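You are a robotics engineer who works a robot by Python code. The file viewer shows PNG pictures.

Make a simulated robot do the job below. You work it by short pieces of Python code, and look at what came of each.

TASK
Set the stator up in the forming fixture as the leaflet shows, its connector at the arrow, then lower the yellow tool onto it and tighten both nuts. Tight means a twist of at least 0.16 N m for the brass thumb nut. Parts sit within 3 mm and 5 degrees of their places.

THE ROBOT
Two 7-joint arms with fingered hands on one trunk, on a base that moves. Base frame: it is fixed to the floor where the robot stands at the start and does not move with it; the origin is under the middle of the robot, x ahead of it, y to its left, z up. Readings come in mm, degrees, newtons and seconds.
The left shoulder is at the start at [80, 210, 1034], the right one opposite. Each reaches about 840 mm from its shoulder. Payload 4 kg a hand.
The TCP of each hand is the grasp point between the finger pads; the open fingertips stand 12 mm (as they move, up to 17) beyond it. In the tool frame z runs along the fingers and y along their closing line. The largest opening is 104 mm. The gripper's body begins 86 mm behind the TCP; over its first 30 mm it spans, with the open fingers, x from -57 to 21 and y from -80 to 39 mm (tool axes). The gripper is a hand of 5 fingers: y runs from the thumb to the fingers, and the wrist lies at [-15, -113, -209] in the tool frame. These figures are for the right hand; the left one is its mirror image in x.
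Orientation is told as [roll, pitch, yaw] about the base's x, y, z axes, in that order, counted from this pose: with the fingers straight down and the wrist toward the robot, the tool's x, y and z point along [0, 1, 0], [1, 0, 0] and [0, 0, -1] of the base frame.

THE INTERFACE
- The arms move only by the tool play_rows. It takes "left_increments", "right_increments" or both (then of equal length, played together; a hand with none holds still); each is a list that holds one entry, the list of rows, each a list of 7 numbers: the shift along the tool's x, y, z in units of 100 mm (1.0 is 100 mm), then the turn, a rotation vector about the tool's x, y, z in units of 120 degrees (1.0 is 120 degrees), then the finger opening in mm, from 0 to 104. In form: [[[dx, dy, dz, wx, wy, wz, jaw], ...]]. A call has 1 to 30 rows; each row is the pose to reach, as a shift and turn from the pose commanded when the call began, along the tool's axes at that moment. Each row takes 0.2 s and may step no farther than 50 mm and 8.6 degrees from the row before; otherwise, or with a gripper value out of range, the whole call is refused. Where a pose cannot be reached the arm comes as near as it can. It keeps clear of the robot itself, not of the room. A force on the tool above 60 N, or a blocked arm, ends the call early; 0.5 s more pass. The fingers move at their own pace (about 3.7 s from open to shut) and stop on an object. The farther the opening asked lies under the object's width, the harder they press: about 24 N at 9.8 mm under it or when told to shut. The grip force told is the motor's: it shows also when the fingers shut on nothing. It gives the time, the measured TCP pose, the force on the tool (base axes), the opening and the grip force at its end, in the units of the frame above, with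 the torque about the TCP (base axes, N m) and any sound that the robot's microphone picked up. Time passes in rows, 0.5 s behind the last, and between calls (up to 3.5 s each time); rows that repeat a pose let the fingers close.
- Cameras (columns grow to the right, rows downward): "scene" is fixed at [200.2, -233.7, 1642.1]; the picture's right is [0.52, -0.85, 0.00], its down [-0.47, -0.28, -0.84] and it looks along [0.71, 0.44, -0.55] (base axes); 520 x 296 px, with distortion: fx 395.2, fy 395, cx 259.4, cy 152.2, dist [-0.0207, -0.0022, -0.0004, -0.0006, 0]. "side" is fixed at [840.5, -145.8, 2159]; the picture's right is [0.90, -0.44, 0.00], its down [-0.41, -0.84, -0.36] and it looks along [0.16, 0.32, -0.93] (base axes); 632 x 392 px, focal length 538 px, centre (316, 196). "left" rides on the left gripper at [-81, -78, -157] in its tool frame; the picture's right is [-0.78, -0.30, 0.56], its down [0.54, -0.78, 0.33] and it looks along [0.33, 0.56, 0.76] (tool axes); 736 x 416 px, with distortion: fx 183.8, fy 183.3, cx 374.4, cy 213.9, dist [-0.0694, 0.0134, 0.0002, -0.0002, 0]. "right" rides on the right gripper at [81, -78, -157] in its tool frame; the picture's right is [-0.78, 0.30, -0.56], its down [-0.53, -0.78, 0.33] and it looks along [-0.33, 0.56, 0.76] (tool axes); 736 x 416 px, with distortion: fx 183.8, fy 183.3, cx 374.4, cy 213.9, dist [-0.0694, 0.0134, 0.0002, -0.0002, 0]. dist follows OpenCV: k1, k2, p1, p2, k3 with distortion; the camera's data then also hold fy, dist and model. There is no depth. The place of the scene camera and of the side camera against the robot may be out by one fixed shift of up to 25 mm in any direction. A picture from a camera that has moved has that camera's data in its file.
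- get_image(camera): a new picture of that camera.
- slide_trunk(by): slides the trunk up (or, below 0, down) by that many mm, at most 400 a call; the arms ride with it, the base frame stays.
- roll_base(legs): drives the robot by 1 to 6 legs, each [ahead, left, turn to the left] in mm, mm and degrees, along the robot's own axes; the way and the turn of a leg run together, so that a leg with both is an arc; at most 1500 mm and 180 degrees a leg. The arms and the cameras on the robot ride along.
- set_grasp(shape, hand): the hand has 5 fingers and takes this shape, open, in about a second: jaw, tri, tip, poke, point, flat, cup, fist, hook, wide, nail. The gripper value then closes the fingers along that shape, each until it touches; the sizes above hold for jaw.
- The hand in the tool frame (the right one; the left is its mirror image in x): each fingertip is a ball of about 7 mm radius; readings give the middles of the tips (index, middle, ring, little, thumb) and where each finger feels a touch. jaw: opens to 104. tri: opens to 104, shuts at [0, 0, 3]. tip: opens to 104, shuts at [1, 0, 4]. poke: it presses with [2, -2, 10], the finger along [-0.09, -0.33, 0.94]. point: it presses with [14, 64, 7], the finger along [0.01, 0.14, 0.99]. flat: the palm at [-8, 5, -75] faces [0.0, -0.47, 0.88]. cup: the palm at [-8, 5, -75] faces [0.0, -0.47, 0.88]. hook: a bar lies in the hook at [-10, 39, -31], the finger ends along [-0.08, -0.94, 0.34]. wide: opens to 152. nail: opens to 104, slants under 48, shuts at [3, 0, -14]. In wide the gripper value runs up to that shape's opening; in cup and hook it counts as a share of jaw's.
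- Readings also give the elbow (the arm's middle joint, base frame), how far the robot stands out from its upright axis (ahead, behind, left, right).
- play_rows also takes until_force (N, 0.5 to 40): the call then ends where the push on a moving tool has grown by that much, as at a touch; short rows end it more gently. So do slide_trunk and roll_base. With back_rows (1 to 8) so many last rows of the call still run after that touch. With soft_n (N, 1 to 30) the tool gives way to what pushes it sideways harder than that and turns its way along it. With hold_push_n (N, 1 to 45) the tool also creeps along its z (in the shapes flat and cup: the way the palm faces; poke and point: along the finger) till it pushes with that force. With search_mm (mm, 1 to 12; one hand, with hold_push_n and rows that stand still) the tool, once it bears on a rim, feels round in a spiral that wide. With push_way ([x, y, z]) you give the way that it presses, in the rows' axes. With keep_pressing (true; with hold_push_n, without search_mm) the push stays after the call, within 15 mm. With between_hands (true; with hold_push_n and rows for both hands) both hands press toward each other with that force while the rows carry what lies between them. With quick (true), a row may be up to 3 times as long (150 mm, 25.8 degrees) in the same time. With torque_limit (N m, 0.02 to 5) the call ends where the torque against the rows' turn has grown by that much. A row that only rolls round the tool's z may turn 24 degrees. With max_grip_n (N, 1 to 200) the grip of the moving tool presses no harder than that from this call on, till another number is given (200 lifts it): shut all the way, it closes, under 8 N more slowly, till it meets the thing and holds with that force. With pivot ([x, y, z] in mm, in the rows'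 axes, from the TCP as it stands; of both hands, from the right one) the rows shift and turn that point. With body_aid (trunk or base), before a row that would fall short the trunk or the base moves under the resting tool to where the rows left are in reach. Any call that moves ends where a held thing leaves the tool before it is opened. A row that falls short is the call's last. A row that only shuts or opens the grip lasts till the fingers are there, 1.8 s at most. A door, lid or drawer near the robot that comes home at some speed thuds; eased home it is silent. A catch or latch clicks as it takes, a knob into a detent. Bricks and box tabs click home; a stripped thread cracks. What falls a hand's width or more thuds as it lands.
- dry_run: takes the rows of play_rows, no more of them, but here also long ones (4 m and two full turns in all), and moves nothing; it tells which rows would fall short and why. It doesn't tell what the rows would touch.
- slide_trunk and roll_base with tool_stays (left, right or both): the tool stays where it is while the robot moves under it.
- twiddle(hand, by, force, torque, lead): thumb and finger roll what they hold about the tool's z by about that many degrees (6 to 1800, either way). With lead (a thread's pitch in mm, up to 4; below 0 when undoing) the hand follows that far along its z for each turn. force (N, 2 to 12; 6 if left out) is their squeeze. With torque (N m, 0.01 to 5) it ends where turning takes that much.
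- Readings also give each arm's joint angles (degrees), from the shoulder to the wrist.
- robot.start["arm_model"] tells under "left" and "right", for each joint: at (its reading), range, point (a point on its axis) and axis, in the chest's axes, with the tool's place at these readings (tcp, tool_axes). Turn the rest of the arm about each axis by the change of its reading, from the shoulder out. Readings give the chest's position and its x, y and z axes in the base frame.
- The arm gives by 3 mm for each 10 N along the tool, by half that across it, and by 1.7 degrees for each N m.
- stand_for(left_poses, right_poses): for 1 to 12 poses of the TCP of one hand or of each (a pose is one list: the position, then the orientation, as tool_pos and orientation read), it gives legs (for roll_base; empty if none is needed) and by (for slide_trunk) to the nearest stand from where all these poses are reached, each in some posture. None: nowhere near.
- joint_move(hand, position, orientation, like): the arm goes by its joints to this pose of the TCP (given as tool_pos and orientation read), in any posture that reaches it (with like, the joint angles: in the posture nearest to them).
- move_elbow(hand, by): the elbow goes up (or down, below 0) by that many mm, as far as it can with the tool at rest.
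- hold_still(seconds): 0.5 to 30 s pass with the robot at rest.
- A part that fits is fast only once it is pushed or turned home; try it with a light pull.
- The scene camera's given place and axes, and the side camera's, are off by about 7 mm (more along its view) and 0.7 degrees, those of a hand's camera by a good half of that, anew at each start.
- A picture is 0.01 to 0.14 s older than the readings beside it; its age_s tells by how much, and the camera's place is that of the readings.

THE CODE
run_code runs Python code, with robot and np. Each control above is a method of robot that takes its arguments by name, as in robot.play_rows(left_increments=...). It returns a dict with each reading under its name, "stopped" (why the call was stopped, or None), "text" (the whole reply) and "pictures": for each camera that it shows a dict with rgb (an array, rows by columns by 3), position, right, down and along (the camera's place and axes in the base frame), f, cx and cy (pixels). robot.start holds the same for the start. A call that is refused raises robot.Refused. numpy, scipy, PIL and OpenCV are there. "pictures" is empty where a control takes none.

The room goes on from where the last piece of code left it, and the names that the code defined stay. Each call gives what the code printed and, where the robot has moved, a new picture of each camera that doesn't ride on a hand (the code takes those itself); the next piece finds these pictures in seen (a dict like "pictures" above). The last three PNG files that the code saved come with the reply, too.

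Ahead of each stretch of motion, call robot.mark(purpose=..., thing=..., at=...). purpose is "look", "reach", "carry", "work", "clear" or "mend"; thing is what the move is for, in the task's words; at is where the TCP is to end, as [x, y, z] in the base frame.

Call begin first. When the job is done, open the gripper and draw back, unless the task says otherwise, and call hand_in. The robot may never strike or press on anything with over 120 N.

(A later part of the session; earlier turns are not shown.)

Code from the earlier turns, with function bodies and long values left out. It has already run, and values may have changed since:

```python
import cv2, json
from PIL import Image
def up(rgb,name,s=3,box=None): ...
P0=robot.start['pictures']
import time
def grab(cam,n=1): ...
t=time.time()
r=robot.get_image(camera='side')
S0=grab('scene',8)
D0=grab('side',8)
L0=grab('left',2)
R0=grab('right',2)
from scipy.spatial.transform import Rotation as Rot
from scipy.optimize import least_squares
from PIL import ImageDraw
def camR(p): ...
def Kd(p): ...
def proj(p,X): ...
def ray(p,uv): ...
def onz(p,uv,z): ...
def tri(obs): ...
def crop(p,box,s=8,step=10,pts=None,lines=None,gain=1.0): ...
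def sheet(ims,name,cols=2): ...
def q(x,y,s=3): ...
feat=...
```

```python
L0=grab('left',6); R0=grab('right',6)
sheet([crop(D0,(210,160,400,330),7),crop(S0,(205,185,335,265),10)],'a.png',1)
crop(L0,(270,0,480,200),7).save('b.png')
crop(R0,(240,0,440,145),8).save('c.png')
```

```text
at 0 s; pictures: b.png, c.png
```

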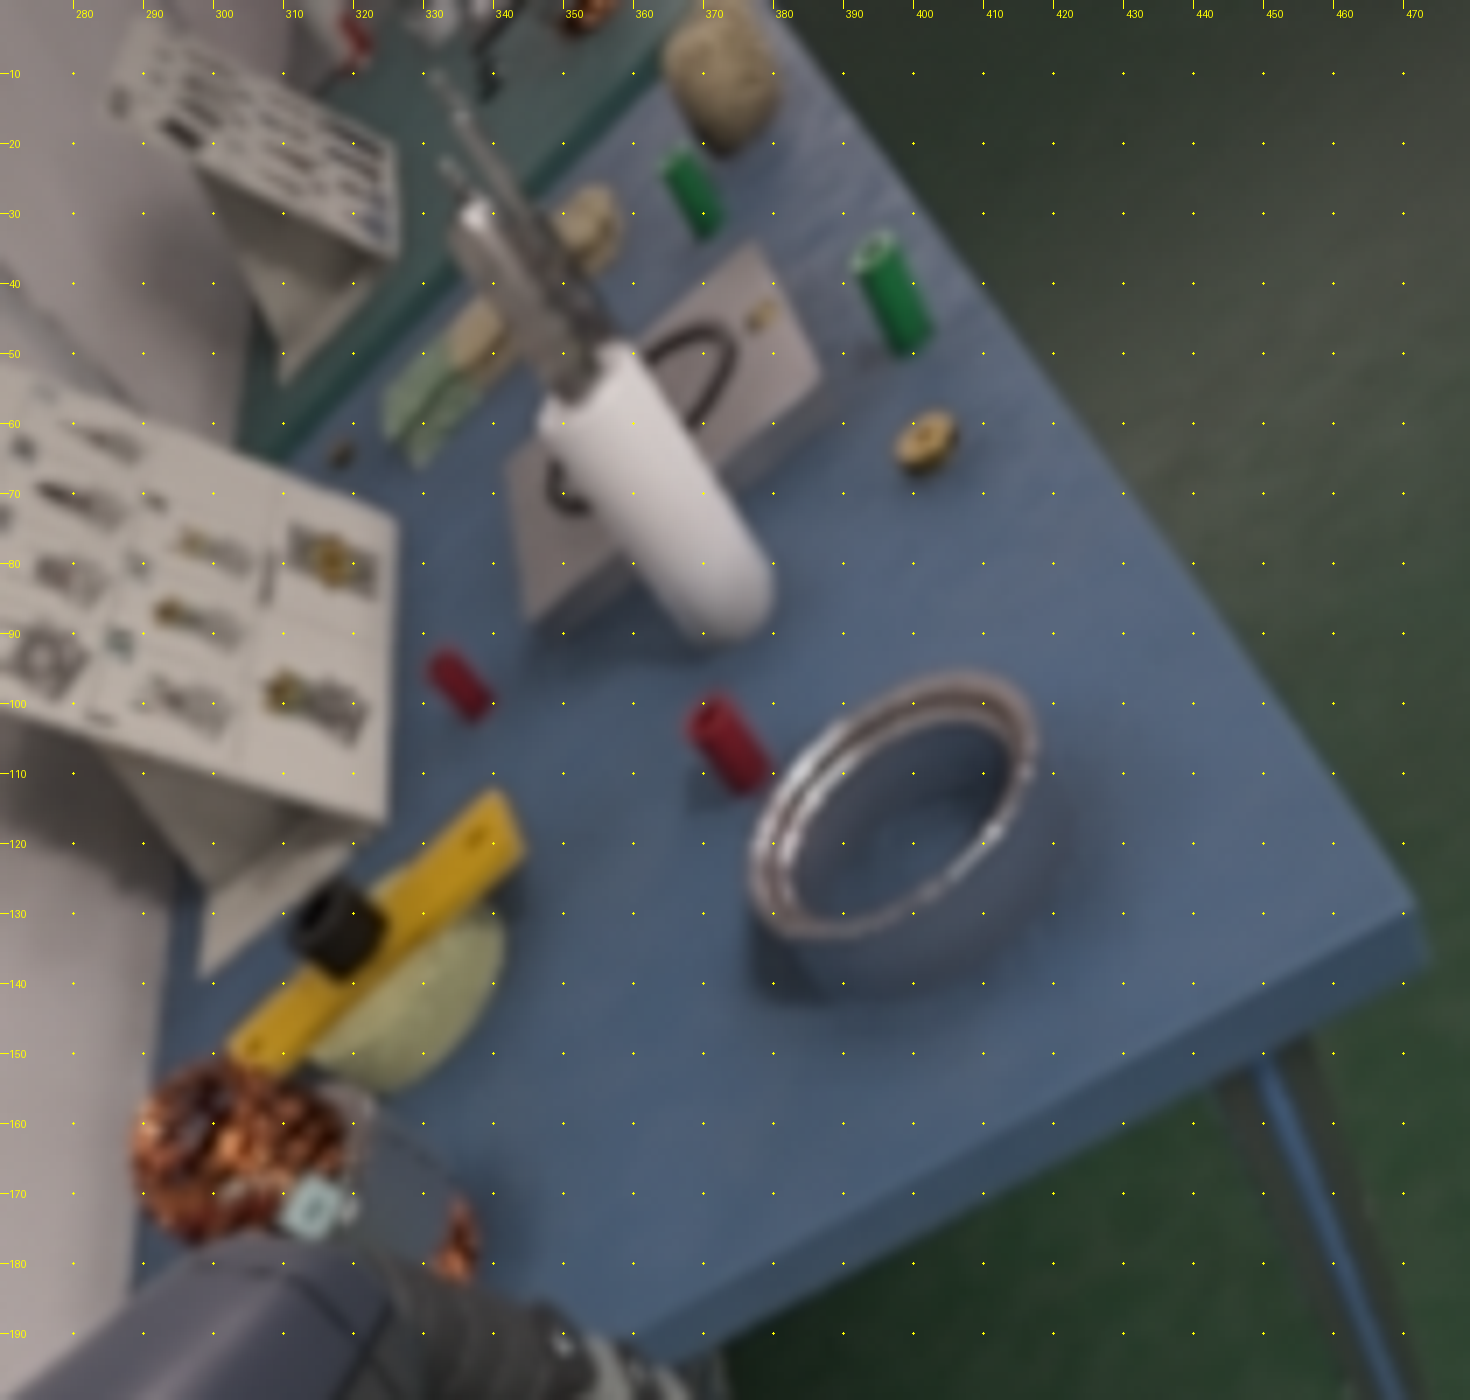

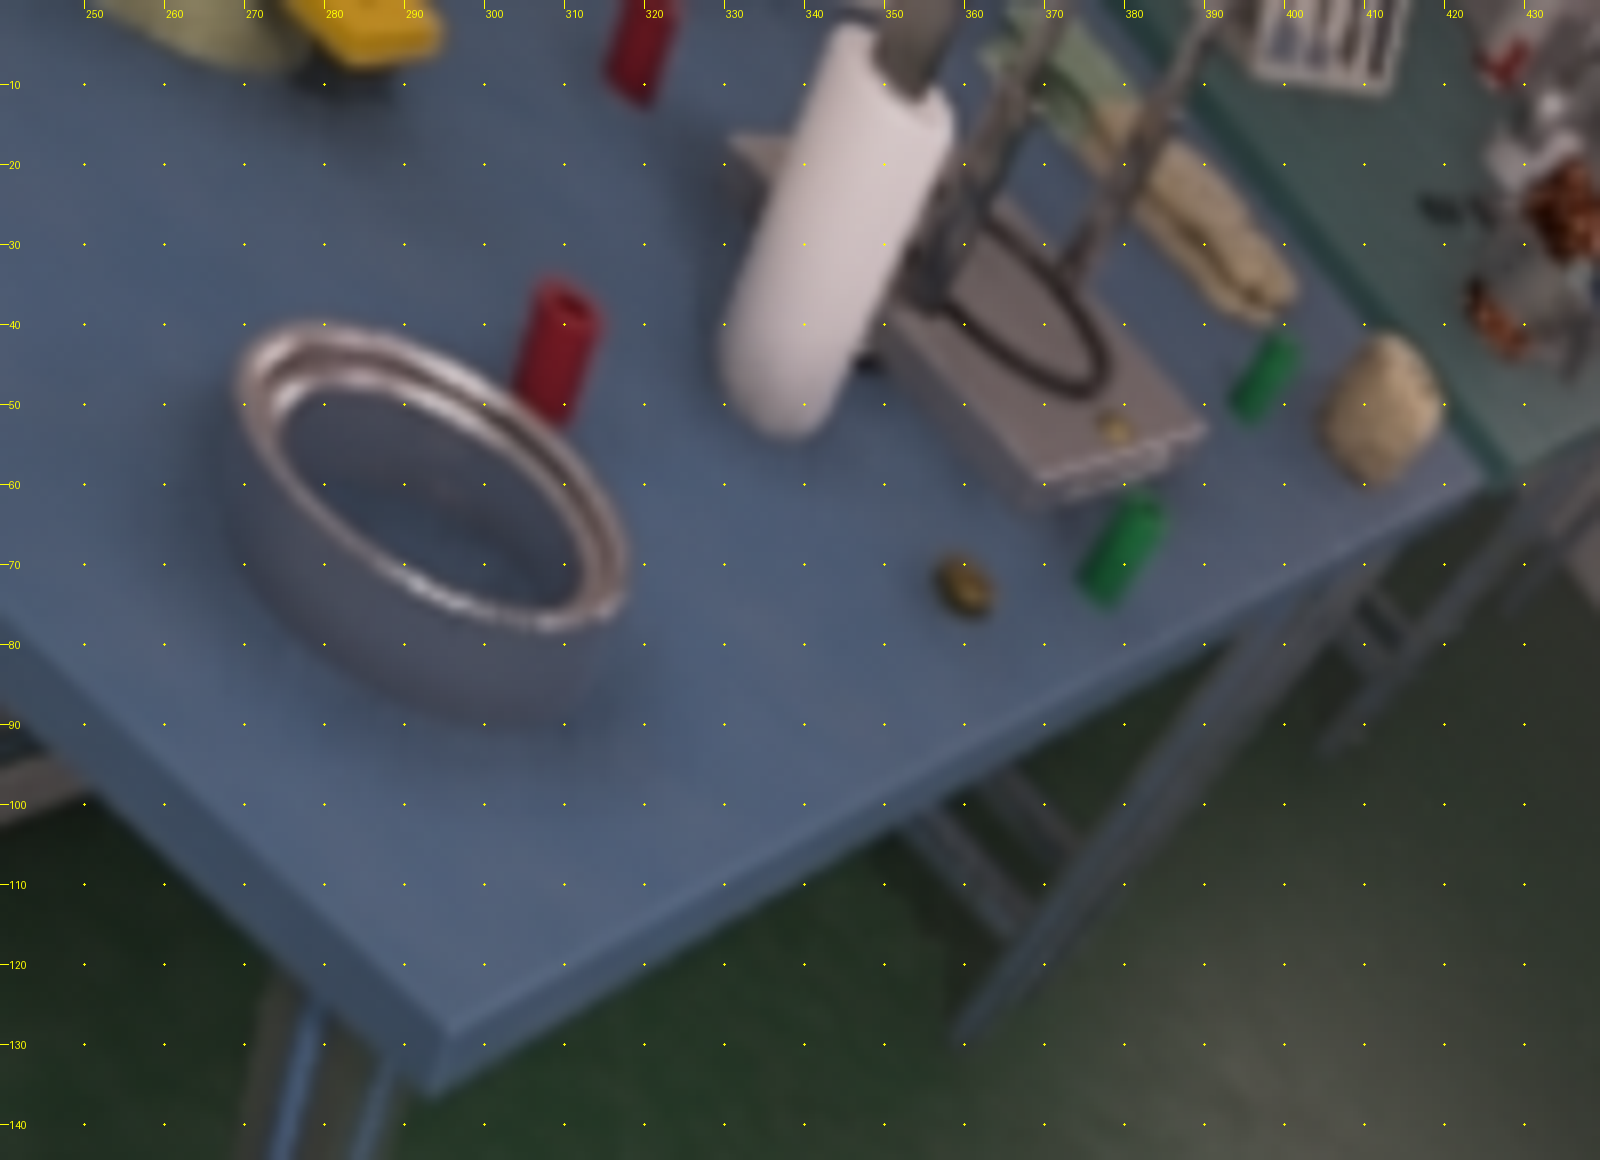

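```python
crop(D0,(210,160,400,330),7).save('a.png')
crop(S0,(205,135,335,265),9).save('b.png')
sheet([crop(D0,(520,20,600,80),8),crop(D0,(520,160,600,220),8),crop(S0,(295,65,375,125),8),crop(S0,(370,90,450,150),8),crop(D0,(150,60,230,120),8),crop(S0,(70,160,150,220),8)],'c.png')
```

```text
at 0 s; pictures: a.png, b.png, c.png
```

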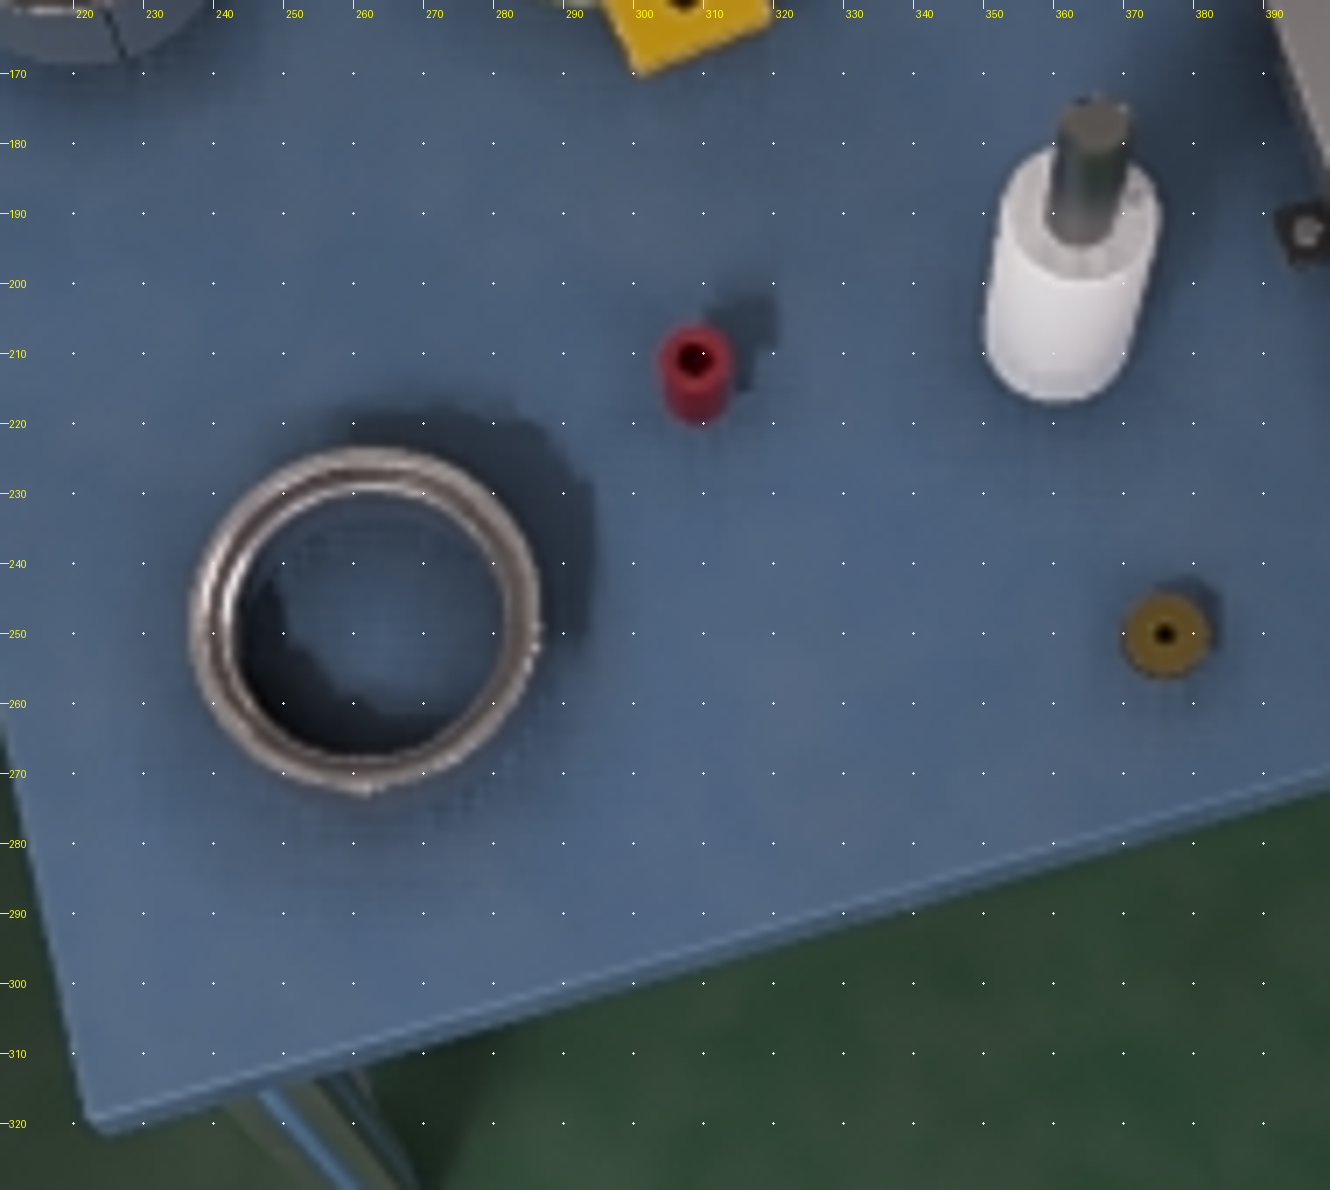

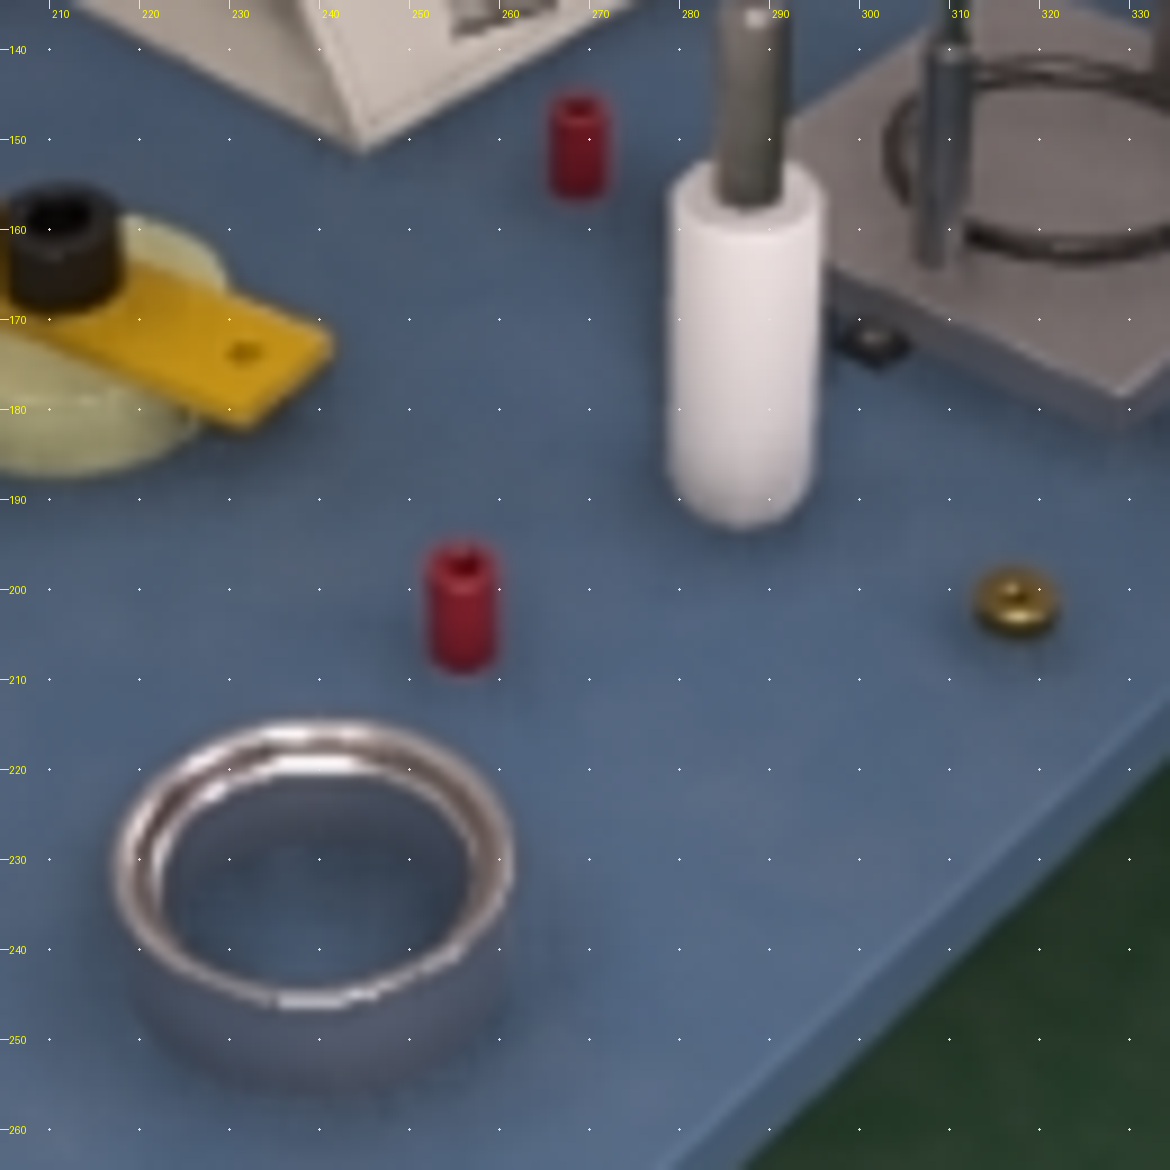

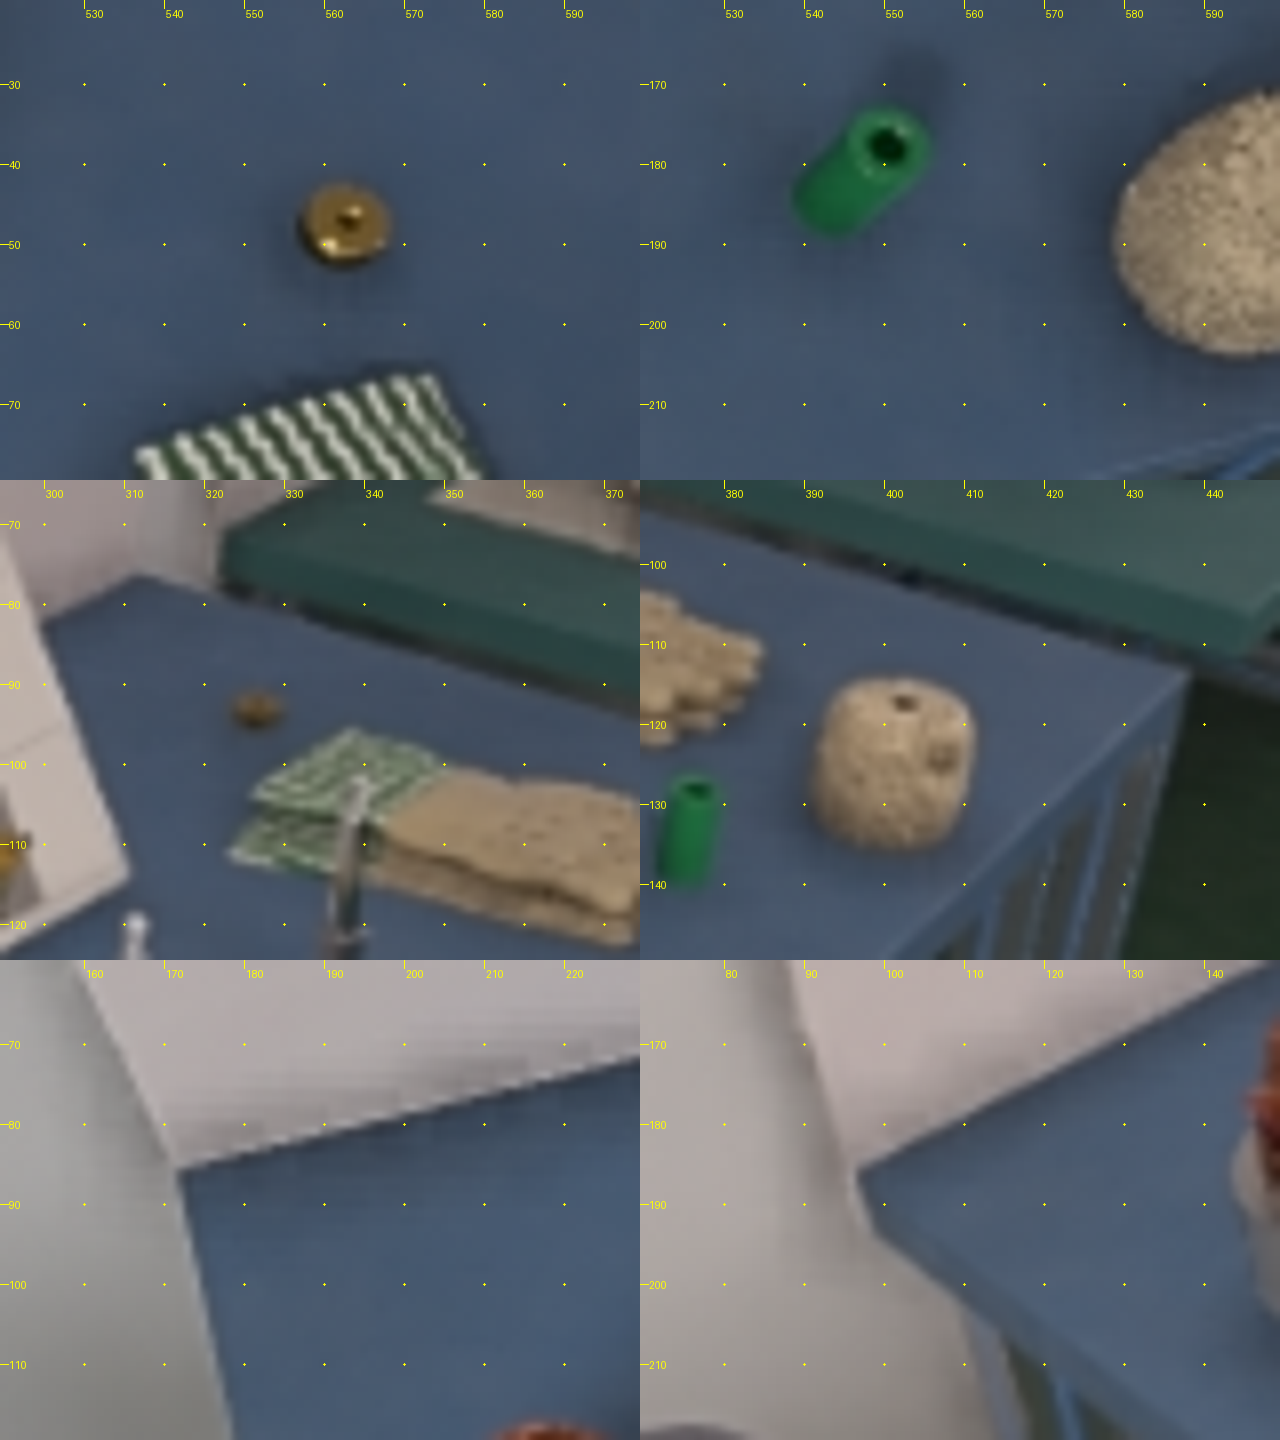

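```python
S0['cam']='scene';D0['cam']='side';L0['cam']='left';R0['cam']='right'
_g=grab
def grab(cam,n=1):
    p=_g(cam,n); p['cam']=cam; return p
PIC={'S0':S0,'D0':D0,'L0':L0,'R0':R0}
OBS={
'tabBL':{'S0':(96.5,185.7),'D0':(171.5,85.7)},
'tabFL':{'D0':(222.0,319.6),'L0':(471.6,128.8),'R0':(295.3,128.4)},
'tabFR':{'S0':(438.2,113.8),'R0':(425.2,58.6)},
'tabBR':{'S0':(312,76.2)},
'lfL':{'S0':(244.8,151.6),'D0':q(1078,347),'L0':(324.6,117.3)},
'lfR':{'S0':(310.7,114.0),'D0':q(1500,255),'L0':(326.5,73.6)},
'ring':{'S0':(239.3,230.4),'D0':(261.6,248.0),'L0':(397.2,114.2),'R0':(293.4,59.0)},
'red1':{'S0':(255.8,197.1),'D0':(308.7,210.8),'L0':(370.4,101.6),'R0':(310.6,37.4)},
'red2':{'S0':(268.8,146.4),'D0':(383.5,132.1),'L0':(332.6,94.2)},
'gr1':{'S0':(344.8,176.4),'D0':(428.0,240.6),'L0':(394.0,35.5),'R0':(382.6,63.0)},
'gr2':{'S0':(376.4,128.1),'D0':(550.4,177.7),'L0':(366.0,22.6),'R0':(400,42.3)},
'nut1':{'S0':(317.5,200.7),'D0':(376.0,250.1),'L0':(401.5,62.2),'R0':(360.3,72)},
'nut2':{'S0':(326.6,92.6),'D0':(562.9,47.0),'L0':(318.1,64.1)},
'plFL':{'S0':(329.0,178.4),'D0':(414.7,226.7),'L0':(386.8,53.4),'R0':(369.2,59.6)},
'plFR':{'S0':(363.4,150.3),'D0':(500.6,202.6),'L0':(377.0,33.8),'R0':(390.6,53.1)},
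'plBR':{'S0':(316.2,131.8),'D0':(469.9,132.2),'L0':(341.2,65.8)},
'plBL':{'D0':(388.0,153.7),'L0':(344.9,88.8),'R0':(330.4,16.8)},
'arrow':{'S0':(343.5,161.8),'D0':(455.9,209.1),'L0':(378.0,44.8),'R0':(378.8,52.6)},
'mand':{'S0':(288.1,135.3),'D0':(366.0,177.0),'L0':(336.3,30.5)},
'mandsh':{'S0':(287.5,156.2),'D0':(363.9,189.8),'R0':(351.4,9.8),'L0':(353.3,54.8)},
'knob':{'S0':(210.8,158.4),'D0':(293.8,126.8)},
'h1':{'S0':(192.3,158.4),'D0':(281.7,106.0),'L0':(305.7,149)},
'h2':{'S0':(231.6,173.7),'D0':(307.1,158.8),'L0':(337.6,118.9)},
'yc1':{'S0':(182.8,160.2),'D0':(269.6,103.7)},
'yc2':{'S0':(193.6,153.0),'D0':(288.7,96.2)},
'yc3':{'S0':(241.8,171.7),'D0':(320.3,162.3),'L0':(340.2,112.2)},
'yc4':{'S0':(231.6,179.9),'D0':(300.8,170.4),'L0':(343.3,119.8)},
'ball':{'S0':(402.6,117.3),'D0':q(1814,548)},
'post1':{'S0':(311.5,119.3),'D0':(423.4,159.3),'L0':(331.7,10.2)},
'post2':{'S0':(339.6,102.0),'D0':(494.3,139.2),'L0':(333.0,22.6)},
'sh1':{'S0':(310.0,139.7),'D0':(418.4,171.5)},
'sh2':{'S0':(337.5,120.8),'D0':(485.0,153.3)},
'conn':{'S0':(157.1,190.6),'D0':(205.5,155.5),'L0':(314.3,172.2)},
'boltL':{'S0':(301.6,172.0),'D0':(396.2,192.5)},
}
CAMS=['scene','side','left','right']
CORR={c:np.zeros(6) for c in CAMS}
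def cor(p,c=None):
    c=CORR[p['cam']] if c is None else c
    R=camR(p); o=dict(p)
    o['position']=p['position']+c[:3]@R
    R2=Rot.from_rotvec(np.radians(c[3:])).as_matrix()@R
    o['right'],o['down'],o['along']=R2
    return o
names=list(OBS)
X0=[]
for k in names:
    o=[(PIC[a],uv) for a,uv in OBS[k].items()]
    X0.append(tri(o)[0] if len(o)>1 else onz(*o[0],785))
samez=[['tabBL','tabFL','tabFR','tabBR'],['lfL','lfR'],['red1','red2'],['gr1','gr2'],['nut1','nut2'],['plFL','plFR','plBR','plBL','arrow'],['h1','h2','yc1','yc2','yc3','yc4'],['post1','post2'],['sh1','sh2']]
samexy=[['post1','sh1'],['post2','sh2'],['mand','mandsh']]
def res(x):
    C=dict(zip(CAMS,x[:24].reshape(4,6))); sh=x[24:27]; X=dict(zip(names,x[27:].reshape(-1,3))); r=[]
    pc={a:cor(p,C[p['cam']]) for a,p in PIC.items()}
    for k in names:
        for a,uv in OBS[k].items(): r+=list((proj(pc[a],X[k])[0]-uv)/0.4)
    for c in CAMS:
        if c in('scene','side'):
            R=camR(PIC['S0' if c=='scene' else 'D0']); r+=list((C[c][:3]-R@sh)/np.array([4,4,7]))+list(C[c][3:]/0.45)
        else: r+=list(C[c][:3]/2.5)+list(C[c][3:]/0.28)
    r+=list(sh/13)
    for g in samez:
        z=np.array([X[k][2] for k in g]); r+=list((z-z.mean())/0.3)
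    for a,b in samexy: r+=list((X[a]-X[b])[:2]/0.3)
    return np.array(r)
s=least_squares(res,np.r_[np.zeros(27),np.ravel(X0)],loss='soft_l1')
CORR=dict(zip(CAMS,s.x[:24].reshape(4,6))); PT=dict(zip(names,s.x[27:].reshape(-1,3)))
print(CORR,s.x[24:27],s.cost)
for k in names: print(k,PT[k],[np.round(np.linalg.norm(proj(cor(PIC[a]),PT[k])[0]-uv),1).item() for a,uv in OBS[k].items()])
for a,b in [('tabFL','tabFR'),('tabFL','tabBL'),('plFL','plFR'),('plBL','plBR'),('plFL','plBL'),('post1','post2'),('h2','h1'),('yc4','yc3'),('yc4','yc1')]:
    d=PT[b]-PT[a]; print(a,b,np.linalg.norm(d).round(1),np.degrees(np.arctan2(d[1],d[0])).round(2))
```

```text
{'scene': array([ 1.48, 10.17, -2.55, -0.2 , -0.04, -0.62]), 'side': array([-2.39,  5.81,  6.53,  0.2 ,  0.3 , -0.16]), 'left': array([ 1.44,  3.1 , -0.01,  0.2 , -0.21,  0.23]), 'right': array([ 1.78, -3.97, -0.09,  0.2 ,  0.08, -0.3 ])} [-3.93 -3.12 -7.39] 98.85173064458382
tabBL [829.25 817.21 796.42] [0.4, 0.4]
tabFL [703.74 128.68 796.38] [0.1, 0.1, 0.3]
tabFR [1996.23 -102.36  796.41] [0.3, 0.8]
tabBR [2115.52  587.25  796.4 ] [0.0]
lfL [1272.8   486.25  801.52] [0.5, 0.2, 0.0]
lfR [1686.78  395.48  801.57] [0.3, 0.1, 0.6]
ring [864.68 240.43 840.67] [0.3, 0.3, 0.8, 1.5]
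red1 [1015.11  277.84  839.46] [0.1, 0.1, 0.1, 0.0]
red2 [1296.8   392.75  839.42] [0.1, 0.1, 0.3]
gr1 [1247.76   71.96  849.2 ] [0.1, 0.1, 0.3, 0.3]
gr2 [1621.02   79.5   849.22] [0.3, 0.2, 0.2, 0.3]
nut1 [1127.16  114.56  813.  ] [0.2, 0.1, 0.2, 0.1]
nut2 [1918.26  417.76  813.  ] [0.0, 0.1, 0.3]
plFL [1243.81  124.02  823.3 ] [0.2, 0.2, 0.3, 0.3]
plFR [1478.51   82.13  823.31] [0.3, 0.0, 0.3, 0.1]
plBR [1516.24  294.44  823.36] [0.1, 0.1, 0.5]
plBL [1281.87  335.66  823.31] [0.2, 0.0, 0.4]
arrow [1364.77  118.33  823.44] [0.1, 0.2, 0.5, 0.6]
mand [1145.49  236.59 1011.93] [0.2, 0.6, 0.1]
mandsh [1145.54  236.49  933.43] [0.1, 0.3, 0.6, 0.4]
knob [1077.04  497.19  876.37] [0.1, 0.1]
h1 [1080.59  586.21  844.85] [0.1, 0.1, 0.4]
h2 [1074.19  409.77  844.87] [0.1, 0.2, 0.6]
yc1 [1053.43  608.02  844.83] [0.0, 0.0]
yc2 [1111.15  605.97  844.82] [0.2, 0.1]
yc3 [1101.28  386.73  844.81] [0.1, 0.4, 0.6]
yc4 [1044.19  388.54  844.8 ] [0.5, 0.5, 0.5]
ball [1722.22    3.94  873.38] [0.2, 0.1]
post1 [1290.44  223.14 1003.44] [0.3, 0.9, 12.8]
post2 [1466.17  192.81 1003.22] [0.2, 0.1, 12.2]
sh1 [1290.49  223.16  925.43] [0.4, 0.5]
sh2 [1466.19  192.8   925.43] [0.1, 0.1]
conn [834.04 514.48 893.44] [0.2, 0.4, 0.2]
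boltL [1252.14  231.79  806.8 ] [0.1, 0.1]
tabFL tabFR 1313.0 -10.13
tabFL tabBL 699.9 79.67
plFL plFR 238.4 -10.12
plBL plBR 238.0 -9.97
plFL plBL 215.0 79.81
post1 post2 178.3 -9.79
h2 h1 176.6 87.92
yc4 yc3 57.1 -1.82
yc4 yc1 219.7 87.59
at 0 s; pictures: none, as the robot has not moved
```

```python
def circ(c,r,z,n=60):
    a=np.linspace(0,2*np.pi,n+1); return np.c_[c[0]+r*np.cos(a),c[1]+r*np.sin(a),np.full(n+1,z)]
def view(p,ctr,half,circles=(),size=600,pts=None,step=10,gain=1.2,lines=(),raw=False):
    pc=p if raw else cor(p)
    uv=proj(pc,ctr)[0]
    R=camR(pc); dirv=np.array(ctr)-pc['position']; dirv/=np.linalg.norm(dirv)
    e1=np.cross(R[1],dirv); e1/=np.linalg.norm(e1); e2=np.cross(dirv,e1)
    h=max(np.abs(proj(pc,[ctr+half*e1,ctr-half*e1,ctr+half*e2,ctr-half*e2])-uv).max(),8)
    box=(int(uv[0]-h),int(uv[1]-h),int(uv[0]+h)+1,int(uv[1]+h)+1)
    s=size/(2*h+2)
    if s<4: step=20
    if s<2.5: step=50
    return crop(p,box,s,step,pts=None if pts is None else proj(pc,pts),lines=[proj(pc,circ(*c)) for c in circles]+[proj(pc,l) for l in lines],gain=gain)
rc=PT['ring']
cs=[(rc,63,841),(rc,63,799)]
sheet([view(p,rc-[0,0,20],90,cs) for p in (S0,D0,L0,R0)],'a.png')
print(onz(cor(D0),(218.5,142),880),onz(cor(S0),(161.8,184.5),880))
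sc=np.array([873,552,860.])
cs=[(sc,58,884),(sc,58,834),(sc,45,799),(sc,42,935)]
sheet([view(p,sc,100,cs) for p in (S0,D0,L0)],'b.png')
fc=np.array([1379.5,208.7,823])
cs=[(fc,65,829),(fc,73,829),(PT['sh1'],10,925),(PT['sh2'],10,925)]
mc=PT['mandsh']; cm=[(mc,27,933),(mc,12,1011),(mc,27,820),(mc,20,799)]
sheet([view(p,fc+[0,0,40],140,cs) for p in (S0,D0)]+[view(p,mc-[0,0,30],125,cm) for p in (S0,D0)],'c.png')
```

```text
[879.51 541.78 880.  ] [876.33 537.79 880.  ]
at 0 s; pictures: a.png, b.png, c.png
```

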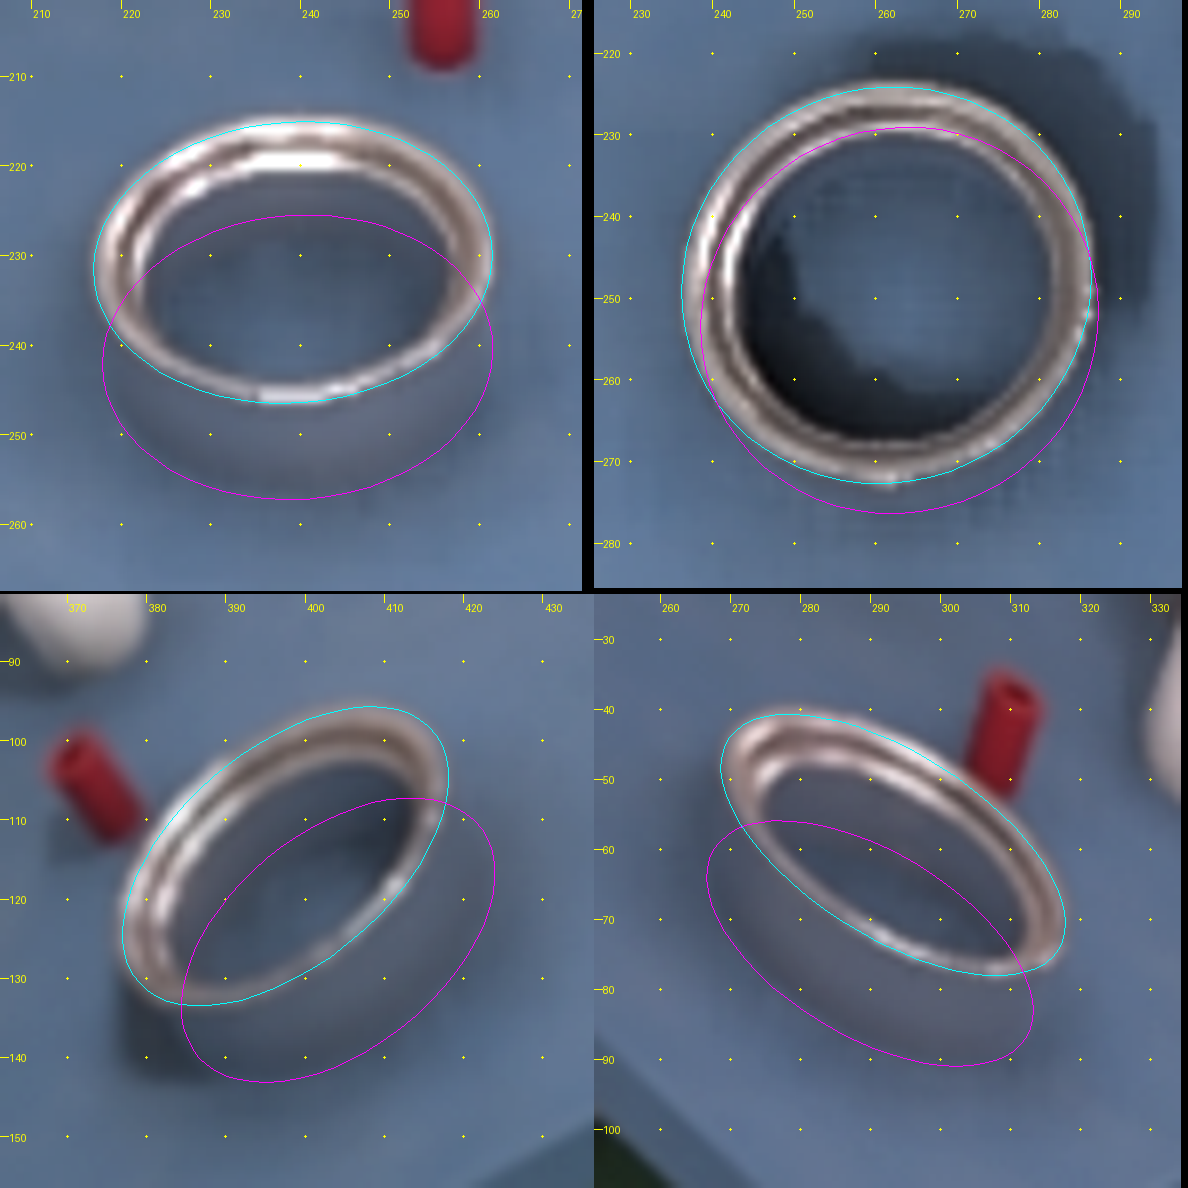

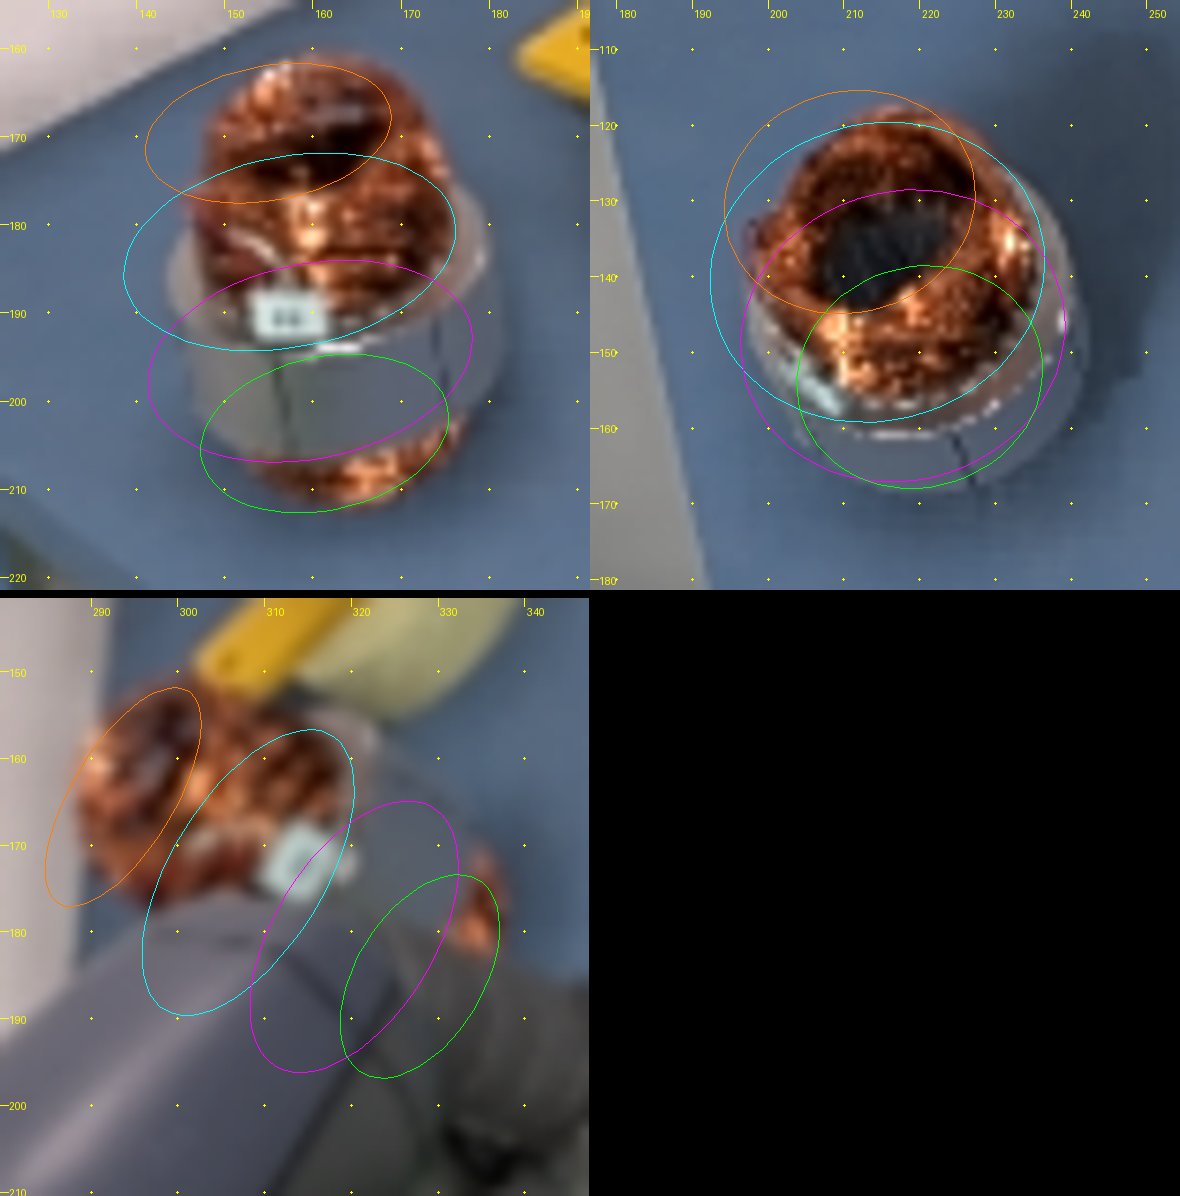

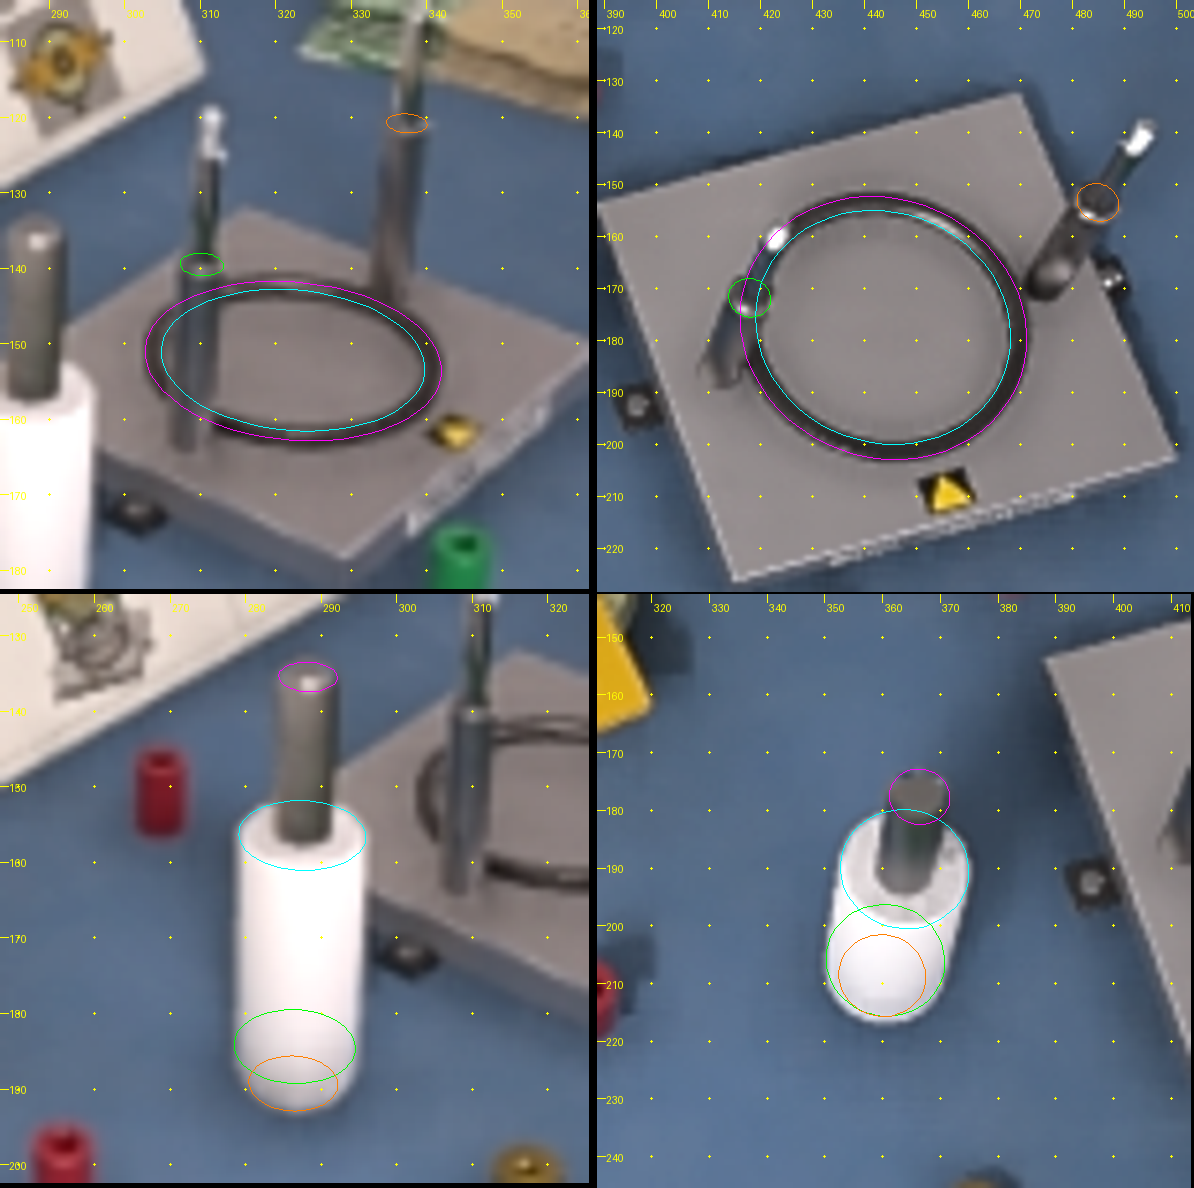

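```python
RREF=np.array([[0,1,0],[1,0,0],[0,0,-1.]]).T
def o2R(o): return Rot.from_euler('xyz',o,degrees=True).as_matrix()@RREF
def R2o(R): return Rot.from_matrix(R@RREF.T).as_euler('xyz',degrees=True)
AM=robot.start['arm_model']
def fk(hand,qd):
    m=AM[hand]; R=np.eye(3); t=np.zeros(3); pts=[]
    for i in range(7):
        a=np.array(m['axis'][i]); a/=np.linalg.norm(a); p=np.array(m['point'][i])
        pts.append(R@p+t)
        Ri=Rot.from_rotvec(a*np.radians(qd[i]-m['at'][i])).as_matrix()
        t=R@(p-Ri@p)+t; R=R@Ri
    return R@np.array(m['tcp'])+t, R@np.array(m['tool_axes']).T, np.array(pts)
def Rz(a): return Rot.from_euler('z',a,degrees=True).as_matrix()
def ik(hand,pos,R,stand,q0=None,w=0.03):
    x,y,h,z=stand; Rb=Rz(h); p=Rb.T@(np.array(pos)-[x,y,z]); Rt=Rb.T@R
    m=AM[hand]; lo,hi=np.array(m['range']).T; q0=np.clip(np.array(m['at'] if q0 is None else q0,float),lo+1,hi-1)
    def f(qd):
        a,b,_=fk(hand,qd); return np.r_[a-p,200*Rot.from_matrix(b@Rt.T).as_rotvec(),w*(qd-q0)]
    s=least_squares(f,q0,bounds=(lo,hi))
    e=f(s.x); pts=fk(hand,s.x)[2]@Rb.T+[x,y,z]
    return s.x,np.linalg.norm(e[:6]),pts
TA=-10.1; FC=np.array([1379.,208.4,0]); RT=Rz(TA)
def W(u,v,z=0): return FC+RT@np.array([u,v,z],float)
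def T(p): return RT.T@(np.array(p,float)-FC)
print('base corner',tri([(cor(L0),q(1186,650,2)),(cor(R0),q(400,638,2))]))
print('base corner2',tri([(cor(L0),q(1170,762,2)),(cor(R0),q(498,673,2))]))
print('base corner3',tri([(cor(L0),q(1343,613,2)),(cor(R0),q(249,696,2))]))
for uv in [(420,603),(515,643),(543,755),(235,675)]: print(onz(cor(R0),q(*uv,2),250))
print('leg foot',T(tri([(cor(L0),q(956,452,2)),(cor(R0),q(526,425,2))])[0]))
print('leaflet top',T(tri([(cor(S0),q(646,232)),(cor(D0),q(1050,35)),(cor(L0),q(501,187,2))])[0]))
for k in PT: print(k,T(PT[k]),end='; ')
sc=np.array([879,540.5,860.])
cs=[(sc,56,882),(sc,56,831),(sc,45,805),(sc,42,925)]
sheet([view(p,sc,90,cs,800) for p in (S0,D0,L0)],'b.png')
```

```text
base corner (array([210.32,  91.09, 246.13]), array([0.4, 0.4]))
base corner2 (array([ 385.58,  145.19, 1226.6 ]), array([130.8, 130.8]))
base corner3 (array([274.04, 103.46, 757.29]), array([40.1, 40.1]))
[269.23  97.7  250.  ]
[262.29 -87.37 250.  ]
[ 106.59 -235.01  250.  ]
[112.68 242.49 250.  ]
leg foot [-602.73 -136.12  -45.74]
leaflet top [-148.44  402.41 1066.45]
tabBL [-648.    502.96  796.42]; tabFL [-650.81 -196.9   796.38]; tabFR [ 662.17 -197.7   796.41]; tabBR [658.66 502.14 796.4 ]; lfL [-153.28  254.92  801.52]; lfR [270.2  238.15 801.57]; ring [-511.96  -58.66  840.67]; red1 [-370.43    4.55  839.46]; red2 [-113.26  167.08  839.42]; gr1 [-105.28 -157.34  849.2 ]; gr2 [260.88 -84.46 849.22]; nut1 [-231.48 -136.55  813.  ]; nut2 [494.19 300.68 813.  ]; plFL [-118.3  -106.78  823.3 ]; plFR [ 120.11 -106.86  823.31]; plBR [120.03 108.78 823.36]; plBL [-117.95  108.25  823.31]; arrow [  1.79 -91.17 823.44]; mand [-234.84  -13.2  1011.93]; mandsh [-234.77  -13.29  933.43]; knob [-347.93  231.37  876.37]; h1 [-360.04  319.63  844.85]; h2 [-335.4   144.79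  844.87]; yc1 [-390.61  336.33  844.83]; yc2 [-333.42  344.44  844.82]; yc3 [-304.69  126.86  844.81]; yc4 [-361.21  118.63  844.8 ]; ball [ 373.76 -141.1   873.38]; post1 [ -89.77   -1.02 1003.44]; post2 [  88.55   -0.06 1003.22]; sh1 [-89.73  -0.99 925.43]; sh2 [ 88.57  -0.07 925.43]; conn [-590.19  205.77  893.44]; boltL [-129.      0.78  806.8 ];
at 0 s; pictures: b.png
```

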